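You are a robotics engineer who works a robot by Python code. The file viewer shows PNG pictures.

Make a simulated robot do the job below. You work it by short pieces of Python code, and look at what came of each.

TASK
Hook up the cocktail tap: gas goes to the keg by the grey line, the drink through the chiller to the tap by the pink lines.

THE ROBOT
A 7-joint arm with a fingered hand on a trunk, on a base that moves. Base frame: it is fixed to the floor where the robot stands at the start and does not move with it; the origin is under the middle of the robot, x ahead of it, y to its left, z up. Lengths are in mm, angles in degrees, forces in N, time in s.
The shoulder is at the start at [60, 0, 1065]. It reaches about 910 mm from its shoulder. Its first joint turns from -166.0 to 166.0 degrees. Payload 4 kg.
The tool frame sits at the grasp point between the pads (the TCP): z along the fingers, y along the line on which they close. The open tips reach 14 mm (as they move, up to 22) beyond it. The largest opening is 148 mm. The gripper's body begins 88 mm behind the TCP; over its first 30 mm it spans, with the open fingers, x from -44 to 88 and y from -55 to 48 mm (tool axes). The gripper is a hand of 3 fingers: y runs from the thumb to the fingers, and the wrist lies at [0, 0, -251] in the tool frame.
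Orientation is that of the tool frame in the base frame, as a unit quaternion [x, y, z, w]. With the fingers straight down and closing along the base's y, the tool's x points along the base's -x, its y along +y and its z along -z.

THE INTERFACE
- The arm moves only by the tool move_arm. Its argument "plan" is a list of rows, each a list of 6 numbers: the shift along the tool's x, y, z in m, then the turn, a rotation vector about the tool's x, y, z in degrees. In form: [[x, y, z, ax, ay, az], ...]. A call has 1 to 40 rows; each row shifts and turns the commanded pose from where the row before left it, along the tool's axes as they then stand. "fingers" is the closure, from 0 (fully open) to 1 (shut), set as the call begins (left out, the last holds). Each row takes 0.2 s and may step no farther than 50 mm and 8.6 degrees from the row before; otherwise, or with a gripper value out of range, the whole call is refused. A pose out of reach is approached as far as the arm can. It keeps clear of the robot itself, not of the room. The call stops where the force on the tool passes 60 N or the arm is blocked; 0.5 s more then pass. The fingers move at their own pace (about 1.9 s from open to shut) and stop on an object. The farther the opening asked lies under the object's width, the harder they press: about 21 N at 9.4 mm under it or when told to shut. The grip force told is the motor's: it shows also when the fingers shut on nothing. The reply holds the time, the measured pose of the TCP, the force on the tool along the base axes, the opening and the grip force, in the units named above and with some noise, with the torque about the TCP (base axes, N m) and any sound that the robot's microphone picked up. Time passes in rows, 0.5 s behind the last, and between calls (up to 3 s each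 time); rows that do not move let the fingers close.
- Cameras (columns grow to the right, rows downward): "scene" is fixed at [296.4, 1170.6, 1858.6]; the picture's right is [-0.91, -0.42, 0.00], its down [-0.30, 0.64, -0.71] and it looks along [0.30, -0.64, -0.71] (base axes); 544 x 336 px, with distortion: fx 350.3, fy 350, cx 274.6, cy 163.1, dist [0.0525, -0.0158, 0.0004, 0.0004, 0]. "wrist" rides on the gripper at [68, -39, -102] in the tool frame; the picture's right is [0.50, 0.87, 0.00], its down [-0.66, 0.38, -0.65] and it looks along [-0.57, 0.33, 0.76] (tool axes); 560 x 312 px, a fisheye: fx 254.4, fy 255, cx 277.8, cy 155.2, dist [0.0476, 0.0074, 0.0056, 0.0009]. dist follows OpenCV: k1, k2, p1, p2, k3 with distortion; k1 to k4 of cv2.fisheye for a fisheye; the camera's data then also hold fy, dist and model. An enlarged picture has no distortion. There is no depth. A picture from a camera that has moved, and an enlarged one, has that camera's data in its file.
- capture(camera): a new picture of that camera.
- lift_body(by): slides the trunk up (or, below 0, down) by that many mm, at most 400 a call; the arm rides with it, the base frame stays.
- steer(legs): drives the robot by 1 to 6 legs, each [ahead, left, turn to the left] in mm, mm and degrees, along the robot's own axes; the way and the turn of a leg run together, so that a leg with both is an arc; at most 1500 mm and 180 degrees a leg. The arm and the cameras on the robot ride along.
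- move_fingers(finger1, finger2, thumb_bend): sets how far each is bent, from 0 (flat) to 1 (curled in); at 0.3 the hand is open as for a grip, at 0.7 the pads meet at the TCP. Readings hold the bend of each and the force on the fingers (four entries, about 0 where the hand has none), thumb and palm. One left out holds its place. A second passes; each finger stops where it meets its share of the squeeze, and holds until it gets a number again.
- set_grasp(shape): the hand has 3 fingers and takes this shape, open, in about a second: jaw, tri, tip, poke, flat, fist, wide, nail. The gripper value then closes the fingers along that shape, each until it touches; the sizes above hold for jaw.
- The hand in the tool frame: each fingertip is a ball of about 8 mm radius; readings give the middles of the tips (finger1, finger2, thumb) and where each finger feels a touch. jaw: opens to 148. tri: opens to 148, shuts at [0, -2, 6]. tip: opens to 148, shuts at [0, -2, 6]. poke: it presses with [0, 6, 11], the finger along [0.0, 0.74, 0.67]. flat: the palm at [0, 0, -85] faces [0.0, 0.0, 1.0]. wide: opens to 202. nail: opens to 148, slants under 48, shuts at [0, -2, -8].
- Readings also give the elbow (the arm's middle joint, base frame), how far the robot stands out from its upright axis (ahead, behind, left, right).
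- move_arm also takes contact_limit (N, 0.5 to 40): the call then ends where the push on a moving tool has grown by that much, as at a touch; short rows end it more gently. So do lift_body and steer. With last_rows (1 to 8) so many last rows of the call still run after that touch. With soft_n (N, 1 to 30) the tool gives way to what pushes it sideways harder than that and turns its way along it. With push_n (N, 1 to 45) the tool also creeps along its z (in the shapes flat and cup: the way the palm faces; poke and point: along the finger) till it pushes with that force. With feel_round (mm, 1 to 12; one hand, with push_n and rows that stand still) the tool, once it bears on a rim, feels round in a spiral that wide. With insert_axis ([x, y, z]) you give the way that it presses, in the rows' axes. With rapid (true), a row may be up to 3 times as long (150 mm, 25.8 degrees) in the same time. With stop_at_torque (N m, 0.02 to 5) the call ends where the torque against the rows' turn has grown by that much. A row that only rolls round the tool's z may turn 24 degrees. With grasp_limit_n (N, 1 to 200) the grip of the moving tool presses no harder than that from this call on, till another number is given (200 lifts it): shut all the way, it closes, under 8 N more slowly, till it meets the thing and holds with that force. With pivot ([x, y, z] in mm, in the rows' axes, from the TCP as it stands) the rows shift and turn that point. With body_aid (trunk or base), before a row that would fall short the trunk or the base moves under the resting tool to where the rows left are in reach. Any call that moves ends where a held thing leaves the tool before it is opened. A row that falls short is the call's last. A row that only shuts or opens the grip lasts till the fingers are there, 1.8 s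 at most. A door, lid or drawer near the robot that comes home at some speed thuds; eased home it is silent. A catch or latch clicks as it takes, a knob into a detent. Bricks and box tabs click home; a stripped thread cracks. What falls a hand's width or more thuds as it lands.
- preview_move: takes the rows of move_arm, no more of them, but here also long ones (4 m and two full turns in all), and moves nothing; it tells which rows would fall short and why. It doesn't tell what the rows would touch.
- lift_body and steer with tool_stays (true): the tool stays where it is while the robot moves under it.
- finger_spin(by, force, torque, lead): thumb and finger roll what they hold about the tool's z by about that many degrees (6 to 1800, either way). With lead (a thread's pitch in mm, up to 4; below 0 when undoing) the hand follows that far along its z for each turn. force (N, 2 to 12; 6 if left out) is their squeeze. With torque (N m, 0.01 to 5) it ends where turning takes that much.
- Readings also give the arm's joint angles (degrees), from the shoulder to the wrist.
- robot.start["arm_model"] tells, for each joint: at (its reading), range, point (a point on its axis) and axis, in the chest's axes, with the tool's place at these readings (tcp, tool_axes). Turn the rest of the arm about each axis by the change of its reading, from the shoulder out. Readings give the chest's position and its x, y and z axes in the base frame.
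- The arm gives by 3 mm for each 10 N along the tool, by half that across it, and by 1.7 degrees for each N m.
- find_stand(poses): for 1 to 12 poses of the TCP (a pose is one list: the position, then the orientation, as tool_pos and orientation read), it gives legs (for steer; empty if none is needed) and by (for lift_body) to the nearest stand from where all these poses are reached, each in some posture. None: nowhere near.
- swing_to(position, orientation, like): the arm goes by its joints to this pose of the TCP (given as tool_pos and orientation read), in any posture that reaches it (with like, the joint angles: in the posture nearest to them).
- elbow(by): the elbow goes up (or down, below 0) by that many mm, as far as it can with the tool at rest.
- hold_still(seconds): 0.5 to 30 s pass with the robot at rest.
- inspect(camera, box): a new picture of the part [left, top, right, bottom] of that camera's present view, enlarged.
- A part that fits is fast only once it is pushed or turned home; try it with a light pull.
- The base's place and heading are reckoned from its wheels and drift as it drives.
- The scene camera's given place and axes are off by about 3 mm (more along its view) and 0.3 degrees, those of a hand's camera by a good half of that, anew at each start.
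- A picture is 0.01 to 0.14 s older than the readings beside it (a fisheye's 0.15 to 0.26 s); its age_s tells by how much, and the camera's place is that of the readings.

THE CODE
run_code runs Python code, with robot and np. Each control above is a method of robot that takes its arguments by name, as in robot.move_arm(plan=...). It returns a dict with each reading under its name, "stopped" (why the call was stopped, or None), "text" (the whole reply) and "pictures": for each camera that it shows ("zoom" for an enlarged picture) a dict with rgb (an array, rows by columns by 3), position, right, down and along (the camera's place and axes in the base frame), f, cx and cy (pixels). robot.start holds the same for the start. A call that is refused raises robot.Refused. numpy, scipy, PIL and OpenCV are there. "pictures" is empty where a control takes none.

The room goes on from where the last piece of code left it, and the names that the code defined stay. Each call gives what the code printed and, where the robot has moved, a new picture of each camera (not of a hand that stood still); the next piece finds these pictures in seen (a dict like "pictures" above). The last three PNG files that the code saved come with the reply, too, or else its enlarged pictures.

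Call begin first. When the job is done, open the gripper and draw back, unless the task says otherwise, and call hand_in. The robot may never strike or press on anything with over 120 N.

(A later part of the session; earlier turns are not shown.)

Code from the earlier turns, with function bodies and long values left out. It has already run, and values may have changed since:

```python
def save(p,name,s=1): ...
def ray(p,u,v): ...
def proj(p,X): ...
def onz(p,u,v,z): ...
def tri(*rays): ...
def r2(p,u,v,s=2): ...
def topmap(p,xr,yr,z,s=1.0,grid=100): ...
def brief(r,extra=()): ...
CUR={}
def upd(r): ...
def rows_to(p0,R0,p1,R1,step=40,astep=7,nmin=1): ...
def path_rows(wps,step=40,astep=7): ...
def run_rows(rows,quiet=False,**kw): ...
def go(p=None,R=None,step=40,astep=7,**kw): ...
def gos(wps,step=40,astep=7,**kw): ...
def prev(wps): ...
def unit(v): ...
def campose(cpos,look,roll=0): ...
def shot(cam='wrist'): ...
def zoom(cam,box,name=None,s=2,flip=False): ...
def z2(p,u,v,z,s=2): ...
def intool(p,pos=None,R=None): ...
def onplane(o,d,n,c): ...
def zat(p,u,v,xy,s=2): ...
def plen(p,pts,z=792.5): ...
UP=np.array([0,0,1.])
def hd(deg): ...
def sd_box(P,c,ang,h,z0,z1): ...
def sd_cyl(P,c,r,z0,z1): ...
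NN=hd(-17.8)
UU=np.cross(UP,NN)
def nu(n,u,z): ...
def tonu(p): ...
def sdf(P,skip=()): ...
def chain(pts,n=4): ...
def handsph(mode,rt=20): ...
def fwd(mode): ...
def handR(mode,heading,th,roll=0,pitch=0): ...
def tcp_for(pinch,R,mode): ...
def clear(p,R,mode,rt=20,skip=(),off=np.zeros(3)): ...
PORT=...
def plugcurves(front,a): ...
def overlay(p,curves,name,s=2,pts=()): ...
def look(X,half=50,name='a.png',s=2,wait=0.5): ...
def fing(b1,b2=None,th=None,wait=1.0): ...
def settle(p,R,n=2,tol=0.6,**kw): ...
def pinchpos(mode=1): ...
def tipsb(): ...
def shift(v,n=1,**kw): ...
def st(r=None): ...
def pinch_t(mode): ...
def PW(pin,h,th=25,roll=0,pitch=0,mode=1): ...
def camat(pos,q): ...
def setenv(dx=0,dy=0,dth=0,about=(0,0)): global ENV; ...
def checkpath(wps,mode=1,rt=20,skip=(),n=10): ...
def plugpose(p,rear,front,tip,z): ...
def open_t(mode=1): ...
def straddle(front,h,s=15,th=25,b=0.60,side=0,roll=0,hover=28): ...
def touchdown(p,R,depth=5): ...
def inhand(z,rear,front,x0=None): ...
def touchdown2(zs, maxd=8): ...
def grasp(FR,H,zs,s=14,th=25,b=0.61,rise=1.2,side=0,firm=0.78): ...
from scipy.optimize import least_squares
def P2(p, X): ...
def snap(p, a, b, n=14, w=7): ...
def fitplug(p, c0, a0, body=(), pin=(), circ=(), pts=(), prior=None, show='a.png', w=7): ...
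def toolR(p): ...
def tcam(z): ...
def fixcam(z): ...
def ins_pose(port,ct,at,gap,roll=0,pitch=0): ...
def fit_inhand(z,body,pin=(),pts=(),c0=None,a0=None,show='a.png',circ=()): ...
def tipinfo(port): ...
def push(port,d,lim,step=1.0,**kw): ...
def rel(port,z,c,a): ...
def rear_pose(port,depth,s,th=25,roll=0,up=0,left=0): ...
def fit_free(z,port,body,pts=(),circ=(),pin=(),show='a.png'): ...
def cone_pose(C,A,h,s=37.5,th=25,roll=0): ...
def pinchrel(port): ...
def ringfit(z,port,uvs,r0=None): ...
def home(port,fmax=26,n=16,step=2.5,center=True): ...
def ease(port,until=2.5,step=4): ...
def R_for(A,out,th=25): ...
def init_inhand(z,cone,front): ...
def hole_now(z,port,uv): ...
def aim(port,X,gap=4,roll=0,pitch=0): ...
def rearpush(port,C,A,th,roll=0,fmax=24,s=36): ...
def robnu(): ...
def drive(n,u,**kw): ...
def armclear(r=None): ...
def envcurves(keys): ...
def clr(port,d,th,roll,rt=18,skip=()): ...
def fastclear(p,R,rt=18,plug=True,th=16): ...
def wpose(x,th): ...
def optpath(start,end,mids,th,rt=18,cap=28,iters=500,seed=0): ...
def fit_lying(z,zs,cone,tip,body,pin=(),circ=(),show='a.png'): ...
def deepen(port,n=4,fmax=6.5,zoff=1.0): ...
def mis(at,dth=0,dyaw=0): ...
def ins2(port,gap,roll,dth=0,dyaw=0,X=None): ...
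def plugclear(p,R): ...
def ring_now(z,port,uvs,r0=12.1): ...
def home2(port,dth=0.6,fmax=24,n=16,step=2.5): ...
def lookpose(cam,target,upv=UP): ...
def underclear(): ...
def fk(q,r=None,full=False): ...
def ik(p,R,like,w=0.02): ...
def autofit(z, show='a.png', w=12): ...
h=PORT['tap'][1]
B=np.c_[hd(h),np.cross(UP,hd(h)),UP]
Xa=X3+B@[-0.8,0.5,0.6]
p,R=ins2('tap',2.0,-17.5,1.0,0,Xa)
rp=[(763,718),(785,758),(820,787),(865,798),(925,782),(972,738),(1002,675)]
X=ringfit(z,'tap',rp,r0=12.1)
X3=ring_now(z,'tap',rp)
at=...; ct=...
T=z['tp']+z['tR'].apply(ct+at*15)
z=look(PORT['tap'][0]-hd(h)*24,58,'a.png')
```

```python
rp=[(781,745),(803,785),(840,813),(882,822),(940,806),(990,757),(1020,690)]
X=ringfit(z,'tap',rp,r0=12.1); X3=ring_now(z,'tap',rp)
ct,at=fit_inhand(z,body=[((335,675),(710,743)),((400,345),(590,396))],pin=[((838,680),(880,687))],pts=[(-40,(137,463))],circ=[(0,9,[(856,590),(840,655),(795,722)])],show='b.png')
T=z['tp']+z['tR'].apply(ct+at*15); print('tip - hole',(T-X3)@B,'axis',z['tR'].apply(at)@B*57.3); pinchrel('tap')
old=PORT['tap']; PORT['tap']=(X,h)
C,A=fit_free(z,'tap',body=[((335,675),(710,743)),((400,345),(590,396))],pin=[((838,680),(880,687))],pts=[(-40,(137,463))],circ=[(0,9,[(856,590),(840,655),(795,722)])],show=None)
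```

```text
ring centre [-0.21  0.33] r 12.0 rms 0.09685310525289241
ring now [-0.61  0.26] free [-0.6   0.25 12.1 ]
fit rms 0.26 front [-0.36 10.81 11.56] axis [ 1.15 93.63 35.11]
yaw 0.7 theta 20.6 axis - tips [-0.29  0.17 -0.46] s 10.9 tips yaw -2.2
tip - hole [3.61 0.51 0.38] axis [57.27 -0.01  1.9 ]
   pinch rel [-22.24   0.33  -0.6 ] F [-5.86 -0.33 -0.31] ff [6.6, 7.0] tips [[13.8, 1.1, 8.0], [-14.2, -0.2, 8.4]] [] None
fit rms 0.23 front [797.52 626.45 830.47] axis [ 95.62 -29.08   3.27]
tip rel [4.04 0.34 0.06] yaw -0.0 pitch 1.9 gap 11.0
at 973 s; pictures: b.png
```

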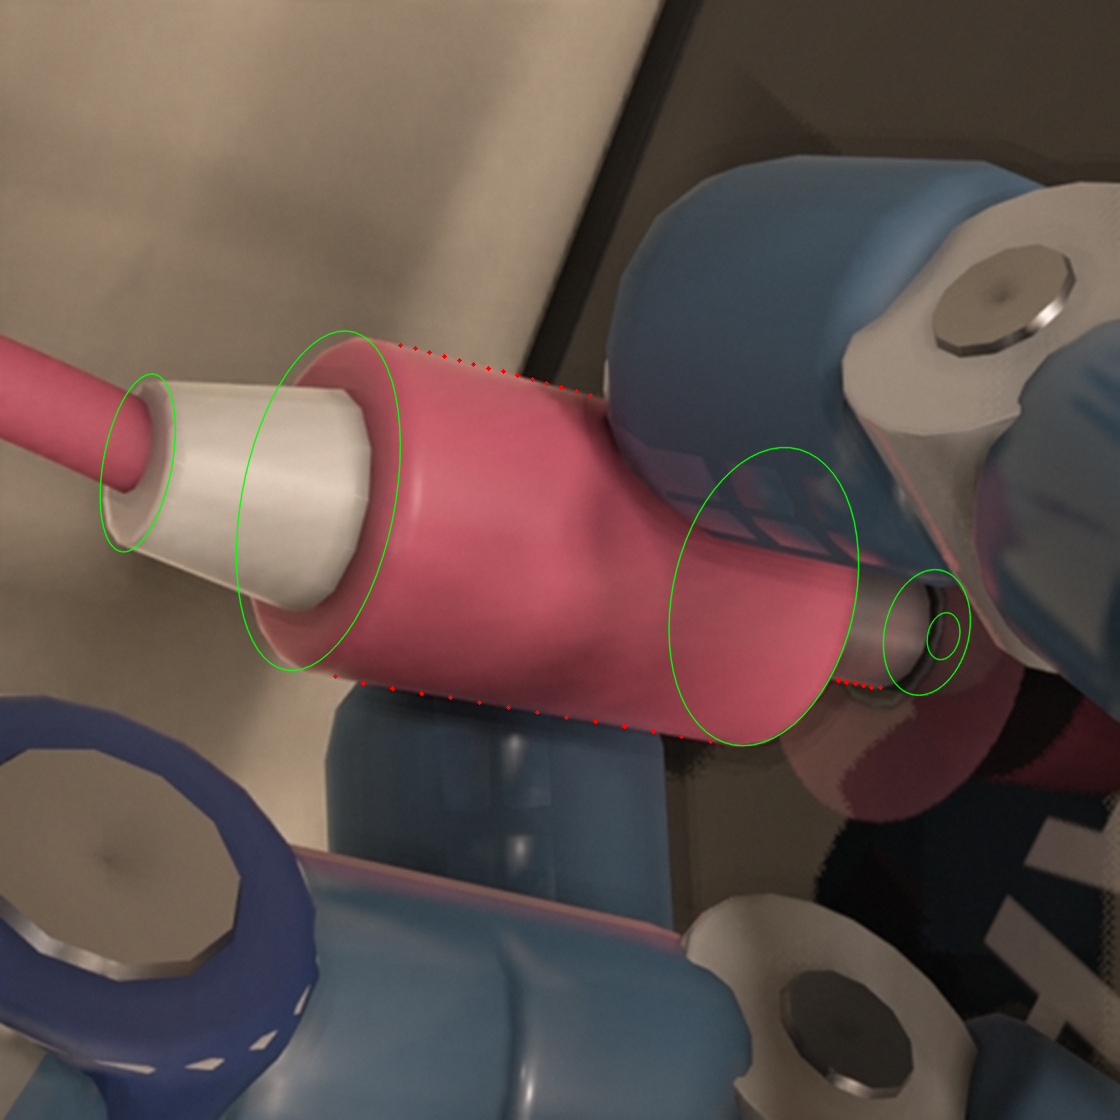

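```python
for v in [(-0.5,0,1.5),(0,-1.5,0),(0.3,0,-2.0),(0.3,2.5,0),(0.3,0,2.0),(0.3,-1.5,-0.8)]:
    r=shift(B@np.array(v,float),1,quiet=True); pinchrel('tap')
    if (tipsb()[:2].mean(0)-PORT['tap'][0])@hd(h)>-17.5: break
z=look(PORT['tap'][0]-hd(h)*24,58,'a.png'); pinchrel('tap')
```

```text
pinch rel [-22.37  -1.37  -0.  ] F [-4.27 -1.09 -0.4 ] ff [6.4, 7.0] tips [[13.8, 1.1, 8.0], [-15.5, 0.8, 8.3]] [] None
   pinch rel [-21.81  -2.12  -0.09] F [-5.28  0.17  0.  ] ff [7.1, 6.7] tips [[13.8, 1.1, 8.0], [-15.5, 0.8, 8.3]] [] None
   pinch rel [-21.41  -1.38  -1.79] F [-3.54 -0.03  1.1 ] ff [7.4, 6.7] tips [[13.8, 1.1, 8.0], [-15.5, 0.8, 8.3]] [] None
   pinch rel [-20.77  -0.05  -0.49] F [-5.08 -0.81  0.2 ] ff [6.6, 7.6] tips [[13.8, 1.1, 8.0], [-15.5, 0.8, 8.3]] [] None
   pinch rel [-20.53   0.97   0.83] F [-4.55 -0.86 -0.4 ] ff [6.5, 7.4] tips [[13.8, 1.1, 8.0], [-15.2, 0.3, 7.9]] [] None
   pinch rel [-21.27   0.62  -0.08] F [-3.83 -0.12 -0.3 ] ff [7.0, 7.1] tips [[13.8, 1.1, 8.0], [-14.6, 1.0, 8.4]] [] None
   pinch rel [-21.26   0.64  -0.17] F [-3.75  0.41  0.24] ff [7.1, 7.0] tips [[13.8, 1.1, 8.0], [-14.6, 1.0, 8.4]] [] None
at 977 s; pictures: scene, wrist, a.png
```

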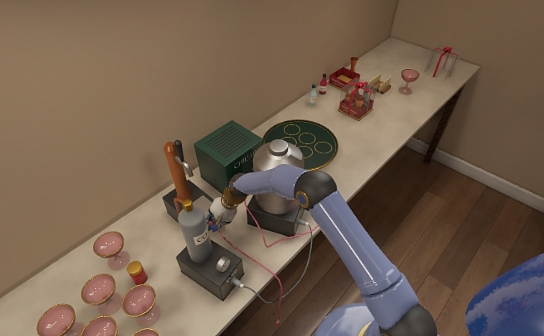

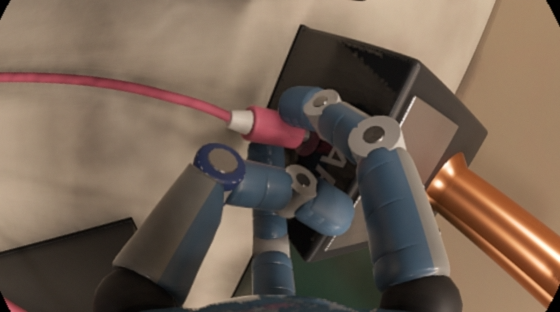

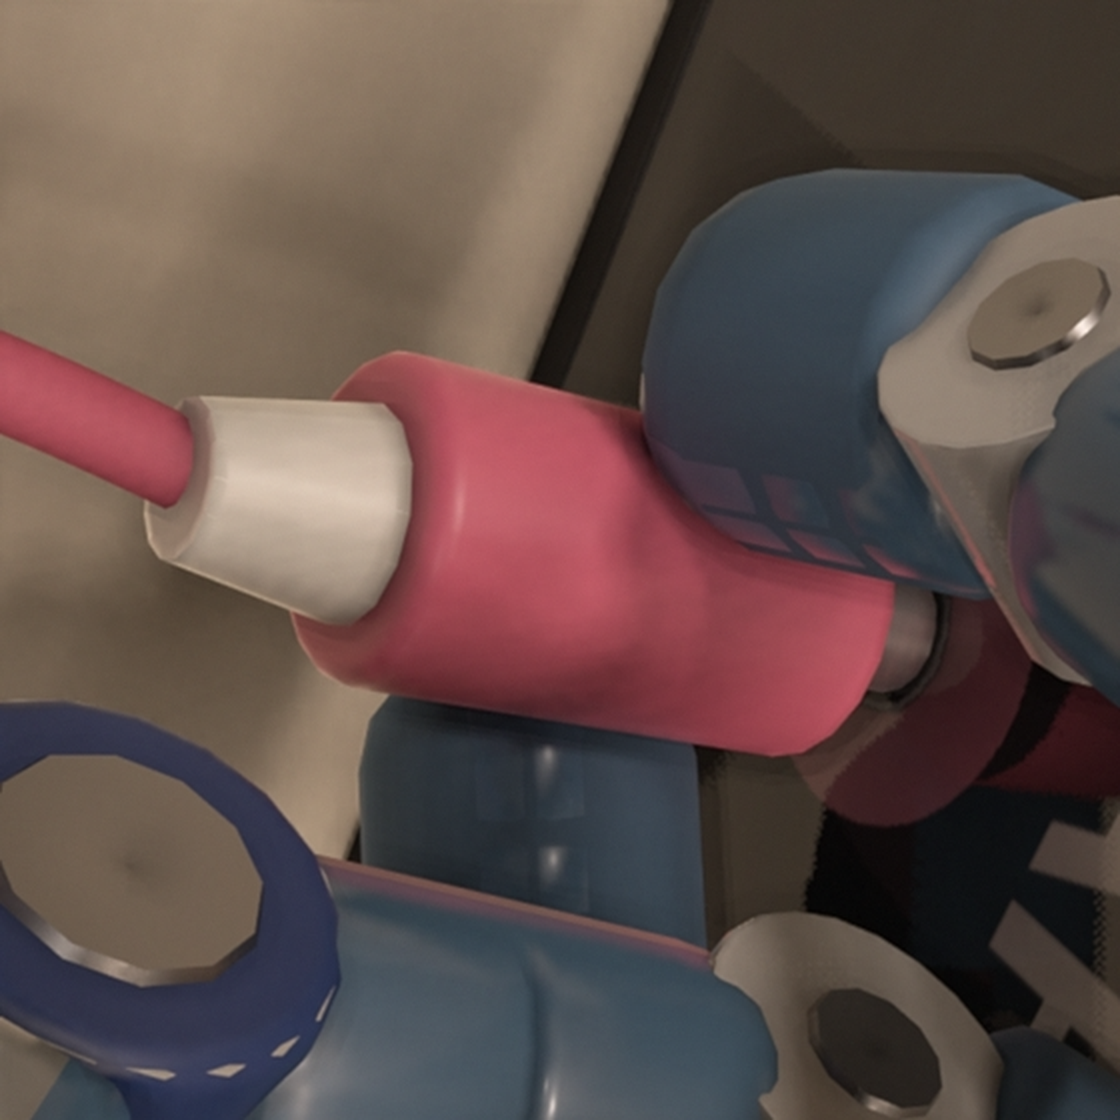

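```python
for v in [(1.2,0,1.2),(0.8,-1.5,0),(0.5,0,-2.0),(0.3,2.5,0),(0.0,0,2.0),(0.0,-1.2,-1.0)]:
    r=shift(B@np.array(v,float),1,quiet=True); pinchrel('tap')
    if (tipsb()[:2].mean(0)-PORT['tap'][0])@hd(h)>-17.0 or -np.array(r['force'])@hd(h)>7: break
z=look(PORT['tap'][0]-hd(h)*24,58,'a.png'); pinchrel('tap'); print(clear(CUR['p'],CUR['R'],1,15),CUR['r'].get('touch'))
```

```text
pinch rel [-16.47   0.3   -0.08] F [-4.55  0.19  0.7 ] ff [7.0, 6.8] tips [[13.8, 1.1, 8.0], [-14.6, 1.0, 8.4]] [] None
   pinch rel [-16.47   0.3   -0.08] F [-4.96 -0.09 -0.57] ff [6.9, 7.0] tips [[13.8, 1.1, 8.0], [-14.6, 1.0, 8.4]] [] None
(1.4, 'tapbase', 'f1') [[8.5, 1.6, 7.8], [-9.2, 0.9, 8.0], None]
at 978 s; pictures: scene, wrist, a.png
```

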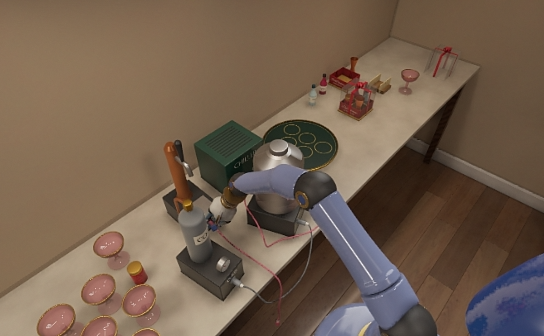

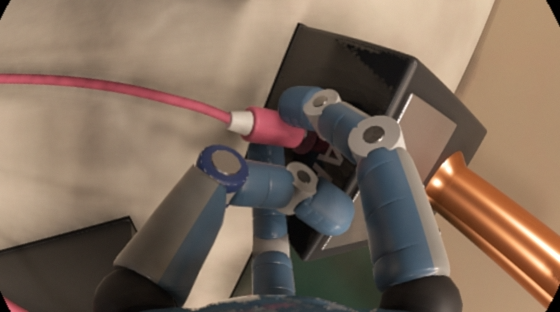

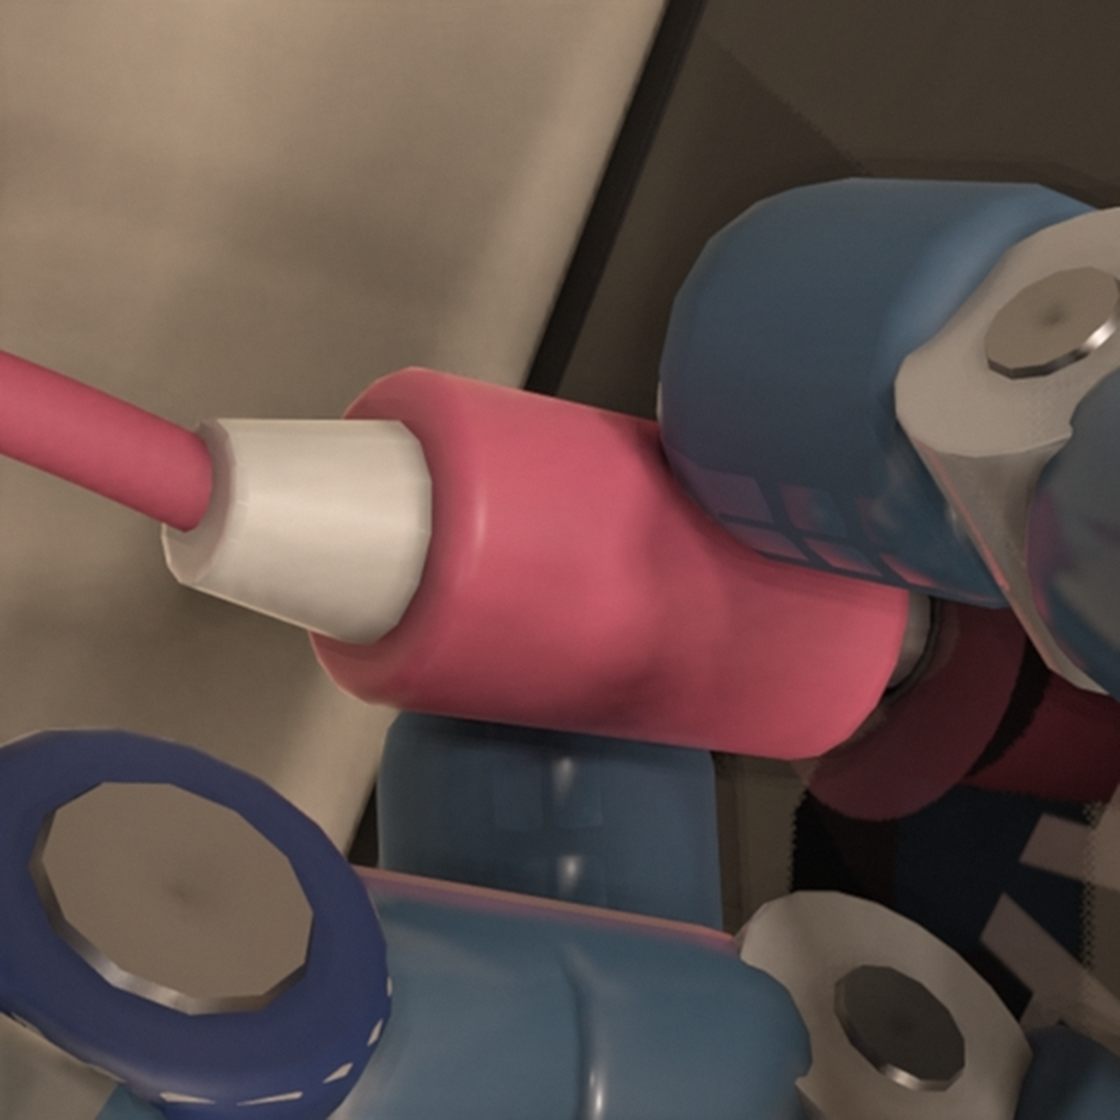

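```python
shift(-hd(h)*4.5,2,quiet=True); pinchrel('tap')
fing(0.64,0.64,wait=0.5)
shift(-hd(h)*8,2,quiet=True); pinchrel('tap')
fing(0.62,0.62,wait=0.5)
p,R=rear_pose('tap',8,36,up=0,th=26,roll=-19); c_=checkpath([(p,R)],rt=21)
go(p,R,step=4,astep=2); upd(robot.hold_still(seconds=0.5)); armclear(); pinchrel('tap')
z=look(PORT['tap'][0]-hd(h)*22,55,'a.png')
```

```text
pinch rel [-19.37  -0.63   0.35] F [-0.09  0.29 -1.7 ] ff [6.5, 6.7] tips [[14.0, 2.5, 8.2], [-15.2, 3.1, 9.5]] [] None
bend [0.64, 0.64, 1.0] tips [[16.8, 8.8, 5.9], [-15.9, 8.3, 6.7], [-0.3, 28.3, -38.3]] ff [0.0, 0.0, 0.0, 0.1, 0.0, 0.0] F [-0.06, -0.03, 0.09]
   pinch rel [-22.52  -0.46   5.32] F [-0.71 -0.42 -1.2 ] ff [0.1, 0.0] tips [[16.8, 8.8, 5.9], [-15.9, 8.3, 6.7]] [] None
bend [0.62, 0.62, 0.99] tips [[20.0, 10.8, 5.9], [-19.5, 10.4, 6.0], [-0.3, 28.3, -38.3]] ff [0.0, 0.0, 0.0, 0.1, 0.0, 0.0] F [0.21, 0.06, -0.15]
clearance [(11.7, 'co2', 'cam')]
t 984.2 pos [757.9, 638.0, 833.3] q [0.794, 0.544, 0.259, 0.082] F [-0.3, 0.1, 0.1] T [-0.03, 0.02, -0.02] open 36.2 gf 0.1 stop None joint angles:[16.9, 53.3, 17.2, 87.7, 24.8, 18.5, -28.0]
   arm clear 27 keg elbow [ 175.69  737.72 1262.5 ] wrist [ 419.02  763.53 1046.93] J [16.9, 53.3, 17.2, 87.7, 24.7, 18.5, -28.0]
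   pinch rel [-40.06   0.28   1.55] F [ 0.26 -0.07 -0.2 ] ff [0.0, 0.0] tips [[20.0, 10.8, 5.9], [-19.5, 10.4, 6.0]] [] None
at 985 s; pictures: scene, wrist, a.png
```

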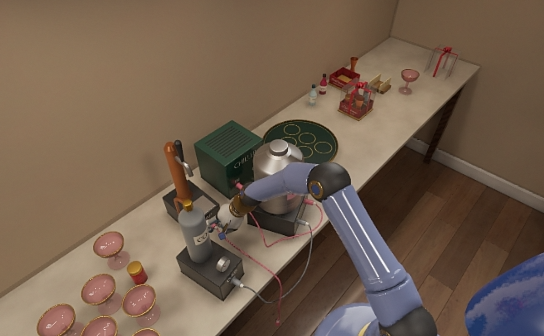

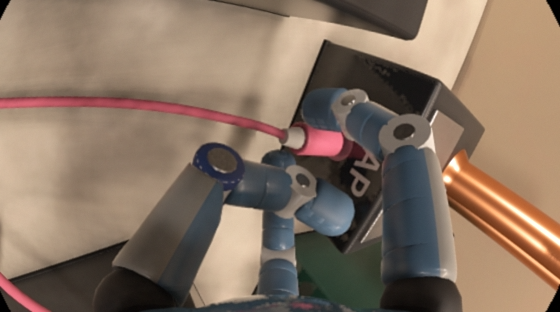

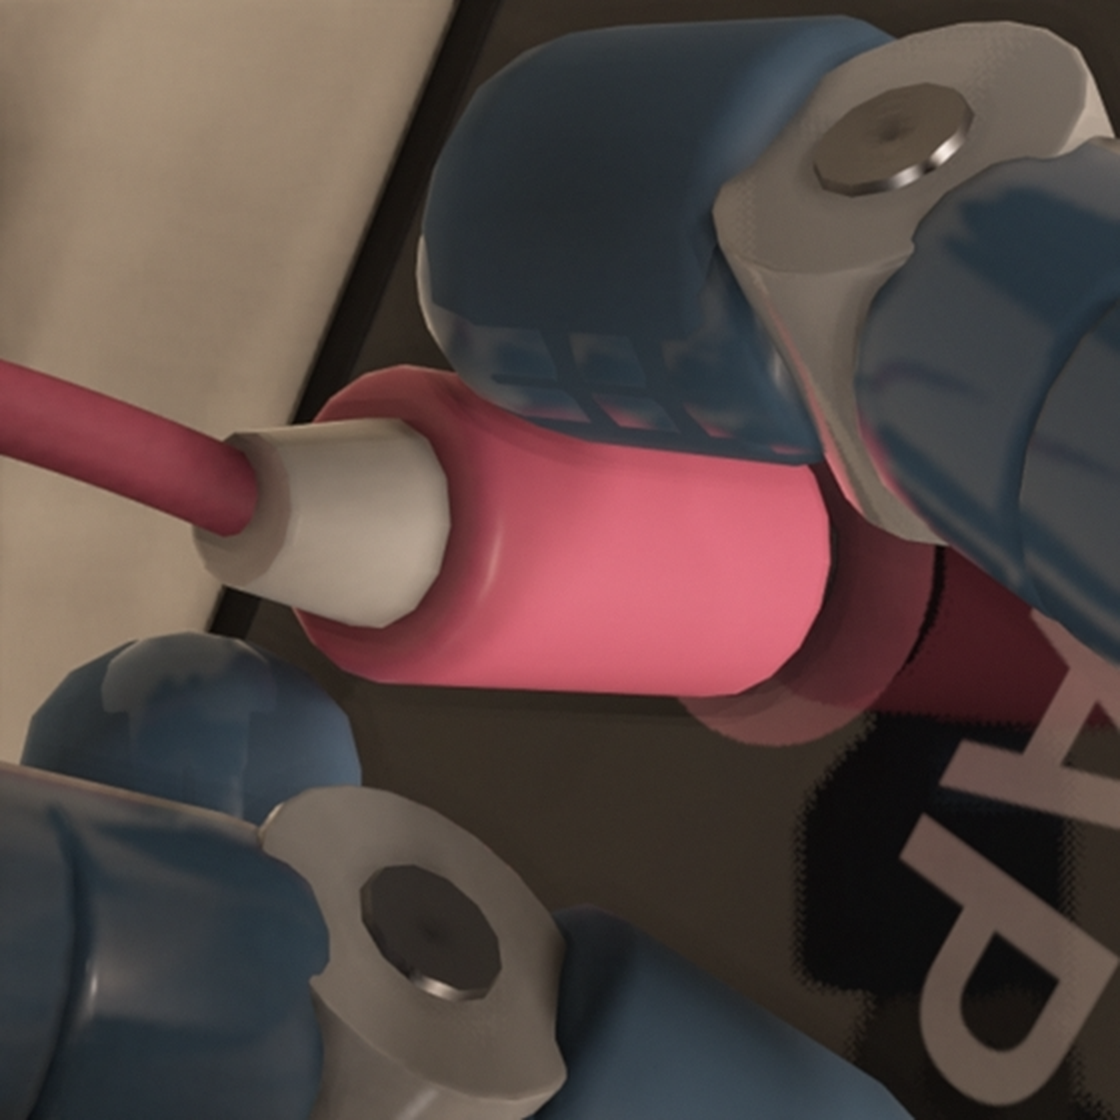

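```python
X=ringfit(z,'tap',[(680,699),(715,732),(770,746),(830,733),(885,690),(922,625),(935,560)],r0=12.1)
PORT['tap']=((PORT['tap'][0]+X*2)/3,h)
C,A=fit_free(z,'tap',body=[((390,684),(690,696))],pts=[(-40,(241,509))],circ=[(0,9,[(820,495),(831,555),(812,625),(765,680)]),(-30,9,[(300,618),(335,665),(350,387),(405,365)])],show='b.png')
gap=(PORT['tap'][0]-C)@hd(h); ang=np.degrees(np.arccos(A@hd(h)))
p,R=cone_pose(C,A,h,s=36,th=26,roll=-19); print(gap,ang,clear(p,R,1,20),clear(p+hd(h)*21,R,1,13))
if 4<gap<9 and ang<6:
    go(p,R,step=3,astep=2,quiet=True); settle(p,R,n=2)
    robot.move_fingers(finger1=0.66,finger2=0.66); robot.move_fingers(finger1=0.74,finger2=0.74); upd(robot.hold_still(seconds=0.5)); pinchrel('tap')
    r=home2('tap',dth=0)
```

```text
ring centre [ 0.9  -1.07] r 12.0 rms 0.06657771625945269
fit rms 0.77 front [802.06 625.42 829.85] axis [ 96.16 -27.33  -2.59]
tip rel [ 8.68  0.35 -0.73] yaw 1.0 pitch -1.5 gap 6.3
6.311129895507164 1.808660606278978 (18.9, 'co2', 'cam') (11.7, 'co2', 'cam')
   pinch rel [-43.62  -1.05   0.49] F [1.59 0.06 0.01] ff [5.6, 5.6] tips [[10.8, 4.7, 5.3], [-10.7, 5.1, 5.9]] [] None
   pinch rel [-43.14  -1.08   1.43] F [-2.08  0.31 -0.6 ] ff [6.4, 6.1] tips [[11.2, 3.9, 4.2], [-10.9, 3.9, 4.8]] [] None
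       (16.8, 'co2', 'cam') [0.0, 0.0, 0.1, 0.1]
   pinch rel [-41.96   0.02  -0.5 ] F [-4.32  0.46  0.  ] ff [7.0, 7.0] tips [[11.0, 3.3, 4.6], [-11.7, 3.3, 4.7]] [] None
       (14.8, 'co2', 'cam') [0.1, 0.0, 0.1, 0.0]
   pinch rel [-41.84   1.58  -0.48] F [-5.9  -0.54  0.  ] ff [7.4, 7.7] tips [[11.0, 2.3, 5.0], [-10.8, 2.2, 3.1]] [] None
       (13.5, 'co2', 'cam') [0.0, 0.1, 0.0, 0.0]
   pinch rel [-42.93   0.12  -0.3 ] F [-7.27  0.19  0.4 ] ff [8.0, 8.5] tips [[10.8, -0.1, 4.7], [-11.1, 0.2, 3.0]] [] None
       (14.5, 'co2', 'cam') [0.1, 0.0, 0.0, 0.0]
   pinch rel [-40.58   0.19  -1.68] F [-9.   -0.64 -0.3 ] ff [8.9, 9.2] tips [[11.4, -0.4, 4.2], [-11.2, -1.4, 4.6]] [] None
       (13.8, 'co2', 'cam') [0.1, 0.1, 0.0, 0.0]
   pinch rel [-41.81   2.37   0.1 ] F [-11.34  -0.52   0.4 ] ff [9.5, 10.0] tips [[11.3, -2.2, 4.5], [-10.7, -2.4, 2.9]] [] None
       (11.8, 'co2', 'cam') [0.0, 0.0, 0.0, 0.0]
   pinch rel [-40.73  -0.6    2.31] F [-12.41  -0.43   0.2 ] ff [10.5, 10.1] tips [[10.9, -3.4, 2.2], [-11.0, -2.9, 2.7]] [] None
       (13.5, 'co2', 'cam') [0.0, 0.0, 0.1, 0.1]
   pinch rel [-39.45  -0.73   0.13] F [-14.98   0.46   1.1 ] ff [11.4, 11.3] tips [[11.1, -3.7, 2.7], [-10.2, -4.3, 2.4]] [] None
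       (13.4, 'co2', 'cam') [0.0, 0.1, 0.0, 0.0]
   pinch rel [-38.72  -0.49  -1.4 ] F [-17.1   -0.49   2.  ] ff [12.4, 12.3] tips [[11.1, -5.6, 1.8], [-11.0, -5.2, 2.2]] [] None
       (12.2, 'co2', 'cam') [0.0, 0.1, 0.0, 0.0]
  !! heard: snap
   pinch rel [-34.42   0.53  -1.06] F [-15.91  -0.97   0.5 ] ff [11.1, 11.9] tips [[11.2, -5.0, 3.2], [-11.0, -5.2, 2.2]] ['heard: snap'] None
       (10.5, 'co2', 'cam') [0.0, 0.0, 0.0, 0.0]
at 998 s; pictures: scene, wrist, b.png
```

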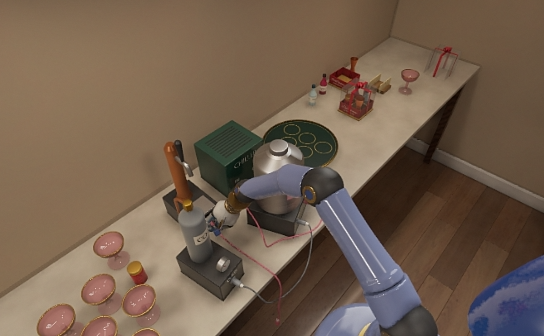

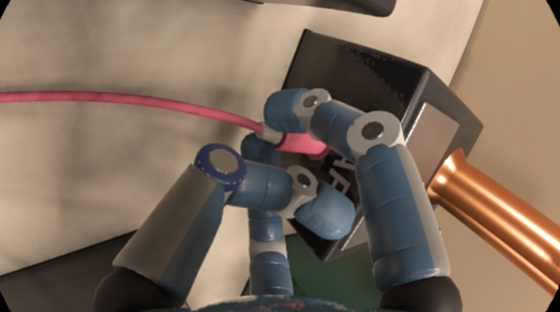

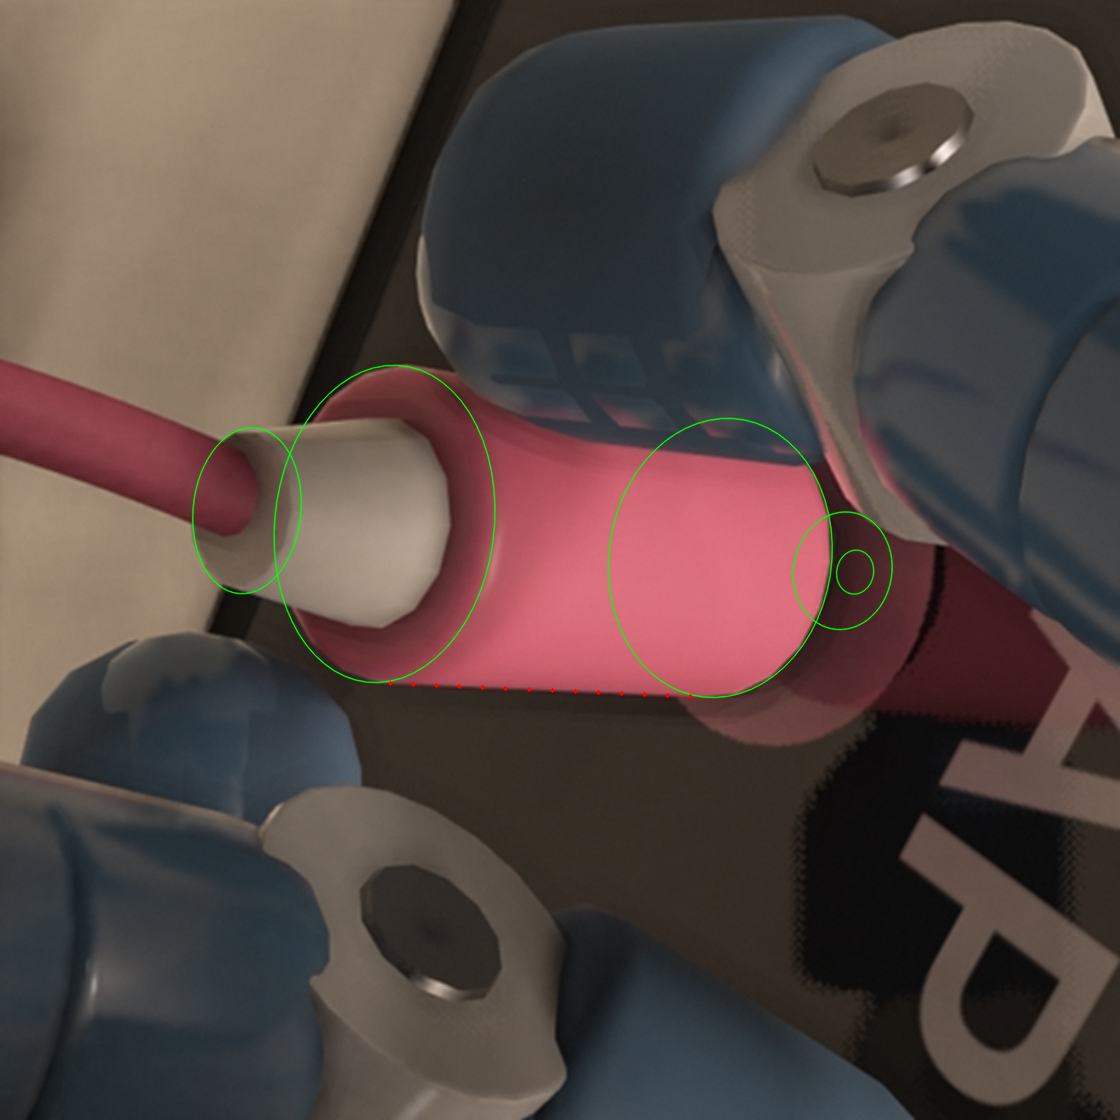

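```python
ease('tap',until=2.0); fing(0.60,wait=0.6)
z=look(PORT['tap'][0]-hd(h)*20,55,'a.png')
back=[(CUR['p']-hd(h)*25+UP*30,CUR['R']),PW(nu(440,805,925),-14,28,-12),PW(nu(400,800,1020),-17,25,-3)]
checkpath(back,rt=23)
for w in back:
    r=go(*w,step=15,astep=4,quiet=True); armclear()
zs=zoom('scene',[170,146,360,336],'b.png',2)
```

```text
pinch rel [-35.59   0.66  -0.21] F [-9.88 -0.49  0.3 ] ff [9.0, 9.7] tips [[11.6, -3.8, 2.9], [-11.1, -2.9, 3.0]] [] None
   pinch rel [-36.45  -0.36  -0.91] F [-6.76  0.24  0.2 ] ff [8.4, 8.5] tips [[10.6, -2.0, 4.6], [-11.3, -2.2, 3.0]] [] None
   pinch rel [-35.62  -0.31  -0.91] F [-3.42 -0.1  -0.1 ] ff [6.3, 7.2] tips [[11.1, 0.0, 5.4], [-11.2, 1.1, 3.6]] [] None
   pinch rel [-37.17  -0.35  -0.2 ] F [-0.71 -0.42 -0.6 ] ff [6.0, 6.7] tips [[11.3, 3.4, 4.9], [-10.6, 2.7, 4.7]] [] None
   pinch rel [-36.73   0.1    0.84] F [ 0.8  -0.91  0.  ] ff [5.9, 6.4] tips [[10.9, 4.7, 4.6], [-11.2, 4.2, 5.2]] [] None
   pinch rel [-35.9    0.73   0.4 ] F [ 2.89 -0.58 -0.7 ] ff [5.2, 6.0] tips [[11.7, 5.3, 5.8], [-11.1, 5.2, 5.2]] [] None
bend [0.6, 0.6, 1.0] tips [[23.0, 13.3, 5.4], [-23.3, 12.6, 5.6], [-0.1, 27.9, -38.9]] ff [0.0, 0.0, 0.0, 0.1, 0.0, 0.0] F [0.38, -0.55, -0.06]
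clearance [(15.1, 'co2', 'cam'), (32.3, 'keg', 'wrist'), (44.0, 'keg', 'f2')]
   arm clear 36 keg elbow [ 157.47  739.85 1295.  ] wrist [ 400.98  767.74 1076.88] J [17.6, 47.6, 17.7, 93.1, 25.0, 18.0, -26.9]
   arm clear 89 keg elbow [  76.52  735.19 1367.3 ] wrist [ 316.76  745.55 1148.81] J [26.3, 29.5, 21.5, 112.0, 24.0, 16.5, -32.2]
   arm clear 198 keg elbow [   0.22  798.49 1411.7 ] wrist [ 286.3   787.15 1252.92] J [7.8, 12.2, 4.7, 113.6, 6.7, 29.5, -8.5]
at 1009 s; pictures: scene, wrist, a.png, b.png
```

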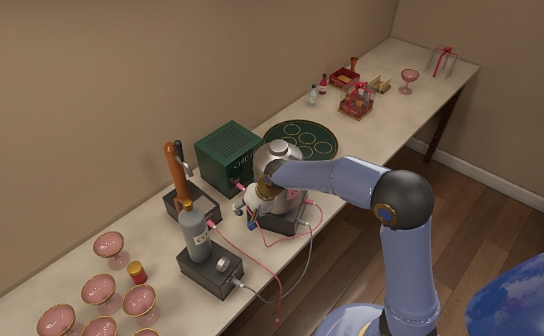

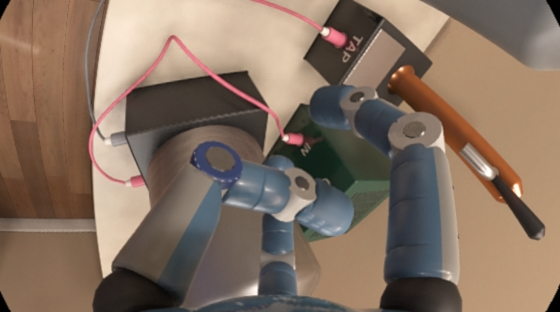

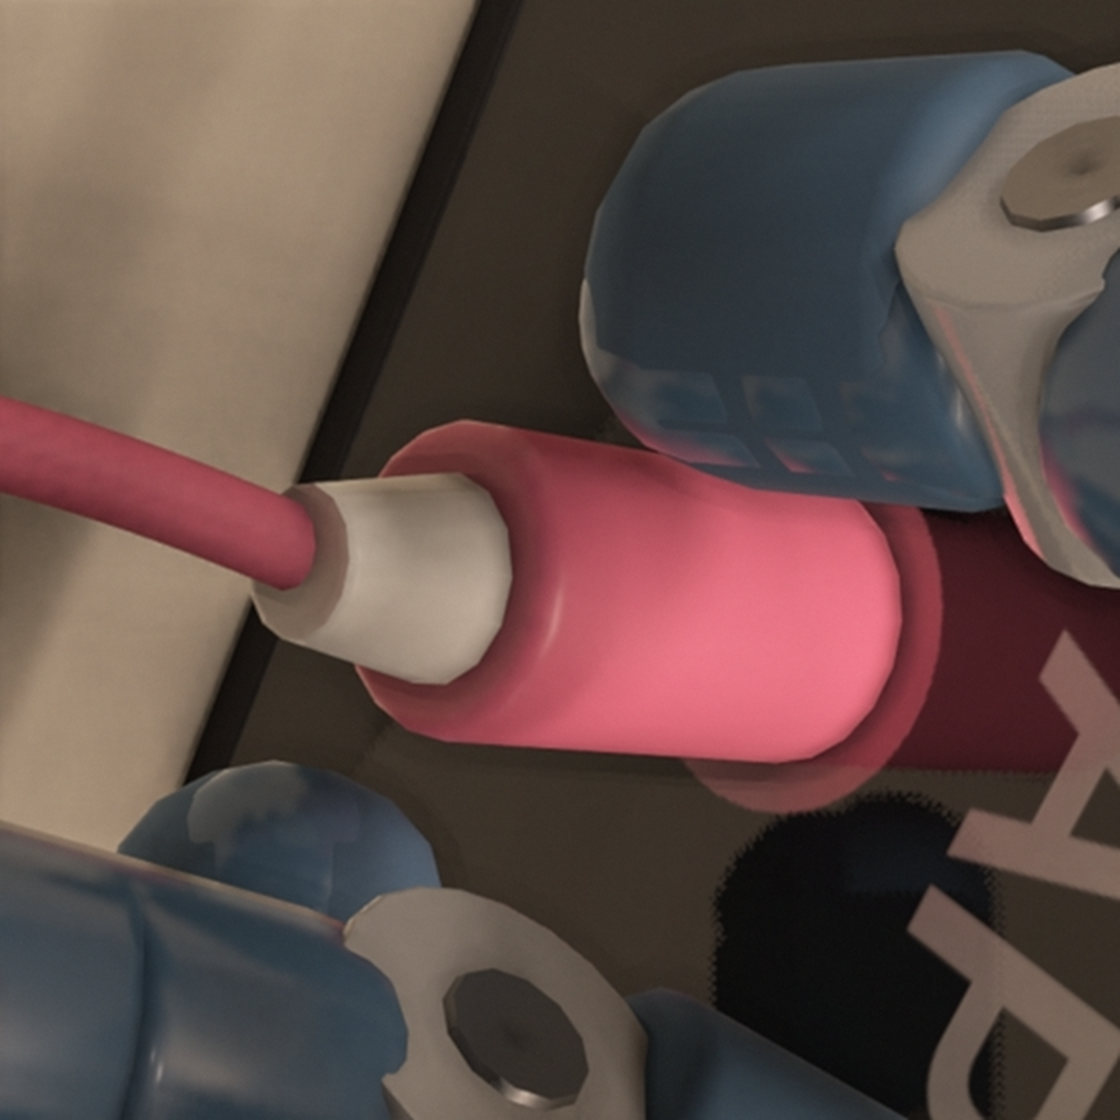

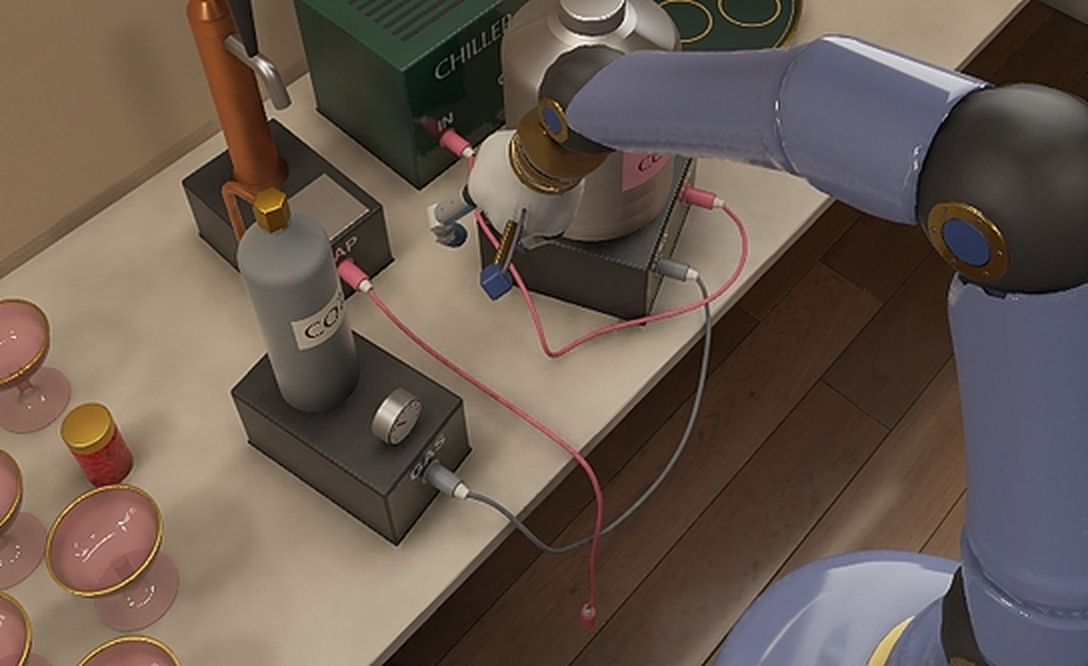

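```python
Pi,Po=PORT['in'][0],PORT['out'][0]; print(tonu(Pi),tonu(Po),np.linalg.norm(Pi-Po))
for th_ in (12,18,24,30,36):
    print(th_,[(roll_,[int(clr('out',d_,th_,roll_)[0]) for d_ in (20,32,45)]) for roll_ in (-40,-48,-56,-64,-72)])
print([clr('out',d_,24,-60) for d_ in (20,32,45)])
for n_ in (610,625,640):
    print(n_,[clear(*PW(nu(n_,u_,1045),-17,24,0),1,18)[:2] for u_ in (760,730,680,620,560,500)])
Pn=tonu(Po)
XO=optpath([630,500,1045,-17,0,0],[Pn[0]-42,Pn[1],831,-17.3,-60,0],[[600,470,980,-10,-30,0],[585,490,880,-10,-55,0]],24,cap=30,iters=400)
```

```text
[632.17 651.7  830.93] [632.16 548.75 831.  ] 102.95289686871531
12 [(-40, [0, 11, 4]), (-48, [0, 11, 15]), (-56, [0, 11, 16]), (-64, [0, 11, 17]), (-72, [0, 11, 15])]
18 [(-40, [4, 1, -5]), (-48, [4, 15, 8]), (-56, [4, 16, 16]), (-64, [4, 16, 17]), (-72, [5, 15, 15])]
24 [(-40, [-1, -8, -16]), (-48, [8, 4, -2]), (-56, [8, 17, 12]), (-64, [8, 20, 17]), (-72, [8, 15, 15])]
30 [(-40, [-11, -19, -26]), (-48, [0, -6, -12]), (-56, [10, 6, 1]), (-64, [10, 19, 15]), (-72, [10, 15, 15])]
36 [(-40, [-22, -29, -35]), (-48, [-11, -17, -22]), (-56, [0, -5, -9]), (-64, [10, 7, 3]), (-72, [10, 15, 10])]
[(8.3, 'chiller', 'f1'), (20.3, 'chiller', 'f1'), (16.8, 'kegbase', 'f1')]
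610 [(19.9, 'spout'), (49.3, 'spout'), (28.9, 'keg'), (13.5, 'keg'), (21.7, 'kegcap'), (30.5, 'kegtop')]
625 [(19.8, 'spout'), (49.3, 'spout'), (39.1, 'keg'), (25.4, 'keg'), (31.7, 'kegtop'), (37.7, 'kegtop')]
640 [(17.8, 'handle'), (46.8, 'handle'), (49.9, 'keg'), (36.9, 'keg'), (40.7, 'kegtop'), (47.0, 'kegtop')]
[[ 598.  482. 1020.  -19.  -29.    0.]
 [ 488.  404.  913.  -22.  -48.    0.]] [np.float64(42.0), np.float64(49.6), np.float64(10.3)]
at 1009 s; pictures: none, as the robot has not moved
```

```python
def fake(n,u,zc):
    r=dict(CUR['r']); r['chest position']=list(nu(n,u,zc)); return r
def ik2(p,R,like,r,w=0.03):
    f=lambda q:np.r_[fk(q,r)[0]-p,np.degrees((fk(q,r)[1].inv()*R).as_rotvec())*4,(q-np.array(like))*w,q[2]*0.05]
    s=least_squares(f,np.array(like,float)); return s.x, np.linalg.norm(s.fun[:6])
for ang in (30,60,90):   # where the hand comes from, measured from the robot's side towards the right
    out=-NN*np.cos(np.radians(ang))-UU*np.sin(np.radians(ang))
    R,_=R_for(-UP,out,25); p=tcp_for(nu(262,800,450),R,1)
    for st_ in ((-300,750,720),(-250,600,720)):
        for like in ([0,40,0,100,60,50,0],[0,40,0,100,-90,-50,0]):
            q,e=ik2(p,R,like,fake(*st_)); print(ang,st_,q.round(),round(e,1),tonu(p+R.apply([0,0,-251])).round())
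```

```text
30 (-300, 750, 720) [ 13.  54.   1. 130. 139.  68.  -3.] 0.0 [ 59. 683. 565.]
30 (-300, 750, 720) [  -9.   57.  -21.  130.  -38.  -80. -168.] 0.1 [ 59. 683. 565.]
30 (-250, 600, 720) [-13.  54.   5. 138. 169.  76.  -7.] 0.1 [ 59. 683. 565.]
30 (-250, 600, 720) [ -45.   59.  -25.  138.   -8.  -80. -159.] 0.1 [ 59. 683. 565.]
60 (-300, 750, 720) [ 23.  57.   1. 109.  91.  63.  15.] 0.0 [145. 597. 565.]
60 (-300, 750, 720) [  19.   57.   -3.  109.  -87.  -66. -165.] 0.1 [145. 597. 565.]
60 (-250, 600, 720) [  4.  54.   4. 125. 119.  62.  -1.] 0.0 [145. 597. 565.]
60 (-250, 600, 720) [ -11.   55.  -11.  125.  -58.  -73. -174.] 0.1 [145. 597. 565.]
90 (-300, 750, 720) [19. 68. -1. 79. 61. 80. 31.] 0.0 [262. 566. 565.]
90 (-300, 750, 720) [  24.   68.    6.   79. -125.  -77. -146.] 0.0 [262. 566. 565.]
90 (-250, 600, 720) [  6.  60.   3. 100.  75.  66.  22.] 0.0 [262. 566. 565.]
90 (-250, 600, 720) [  10.   60.    7.  100. -107.  -63. -157.] 0.1 [262. 566. 565.]
at 1009 s; pictures: none, as the robot has not moved
```

```python
fing(0.58,wait=0.5)
drive(-400,750); print(tonu(pinchpos()))
r=go(*PW(nu(90,740,980),-17,22,0),step=30,quiet=True); armclear()
r=upd(robot.lift_body(by=-370)); underclear()
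out=-NN*np.cos(np.radians(60))-UU*np.sin(np.radians(60))
Rg,_=R_for(-UP,out,25); pv=tcp_for(nu(262,800,450)+out*110-NN*100,Rg,1)
qa=np.array(CUR['r']['joint angles']); qb,e=ik2(pv,Rg,[20,57,0,110,90,63,15],CUR['r']); print(qb.round(),e)
wps=[fk(qa+(qb-qa)*t) for t in (.25,.5,.75)]+[(pv,Rg)]; print([tonu(w[0]).round() for w in wps]); prev(wps)
```

```text
bend [0.57, 0.57, 1.0] tips [[28.0, 15.7, 5.8], [-27.1, 16.2, 5.7], [-0.1, 27.9, -38.9]] ff [0.0, 0.0, 0.0, 0.1, 0.0, 0.0] F [-0.08, 0.22, 0.55]
drive None (array([-398.28,  756.04]), -17.7) tcp [ 160.04  743.62 1024.7 ]
[ 168.58  744.09 1018.21]
   arm clear 384 keg elbow [-270.75  752.35 1422.8 ] wrist [ -11.98  739.66 1221.  ] J [6.1, 5.5, 3.4, 129.4, 2.1, 22.8, -5.3]
   shoulder [-335.  754.  720.] elbow [-266.  751. 1055.] wrist [-11. 742. 852.] pinch [ 92. 742. 612.] J [6.1, 5.5, 3.5, 129.2, 1.9, 23.2, -5.0] reach 351
[ 35.  57.  -4. 110.  79.  70.  13.] 0.005239998603066733
[array([ 51., 730., 548.]), array([ 42., 740., 505.]), array([ 64., 738., 481.]), array([104., 699., 459.])]
every row is in reach
fingertips at the last pose, as now bent (base frame): [[328.0, 612.0, 440.0], [291.0, 653.0, 440.0], [276.0, 602.0, 448.0]]
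at 1018 s; pictures: scene, wrist
```

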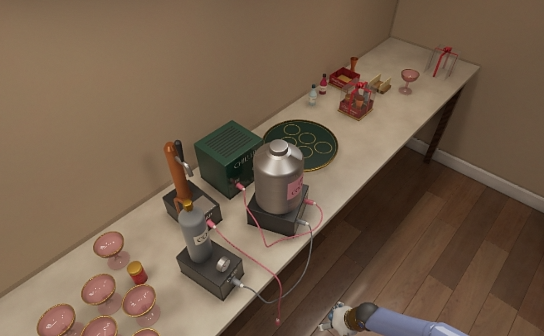

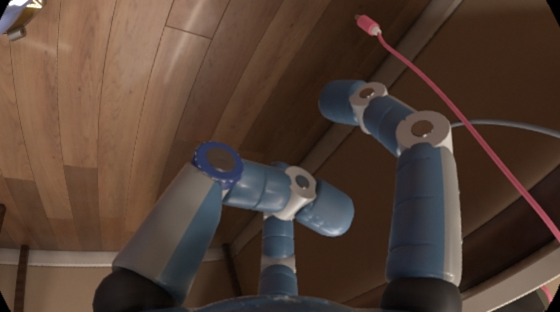

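```python
Wa=seen['wrist']; Sa=seen['scene']
X,e=tri(ray(Wa,368,25),ray(Sa,277,320)); print('rough',tonu(X),e)
gos(wps,step=25,astep=6); underclear()
drive(-320,756); underclear()
zd=look(X,50,'a.png')
zs=zoom('scene',[250,285,305,336],'b.png',2)
```

```text
rough [287.22 804.   420.8 ] [12.53 12.53]
t 1023.7 pos [311.0, 634.7, 457.2] q [0.77, -0.341, 0.218, -0.494] F [-0.4, -0.3, -0.5] T [0.03, -0.01, 0.02] open 39.0 gf 0.0 stop None joint angles:[44.9, 58.2, 7.9, 109.3, 71.6, 62.1, 15.7]
   shoulder [-335.  754.  720.] elbow [-114.  542.  868.] wrist [-12. 502. 562.] pinch [105. 705. 449.] J [44.9, 58.2, 7.9, 109.3, 71.6, 62.1, 15.7] reach 440
drive None (array([-320.12,  754.67]), -17.7) tcp [179.73 697.01 457.  ]
   shoulder [-258.  755.  721.] elbow [-38. 543. 868.] wrist [ 65. 500. 562.] pinch [183. 703. 448.] J [44.9, 58.2, 7.9, 109.4, 71.6, 62.0, 15.6] reach 442
at 1026 s; pictures: scene, wrist, a.png, b.png
```

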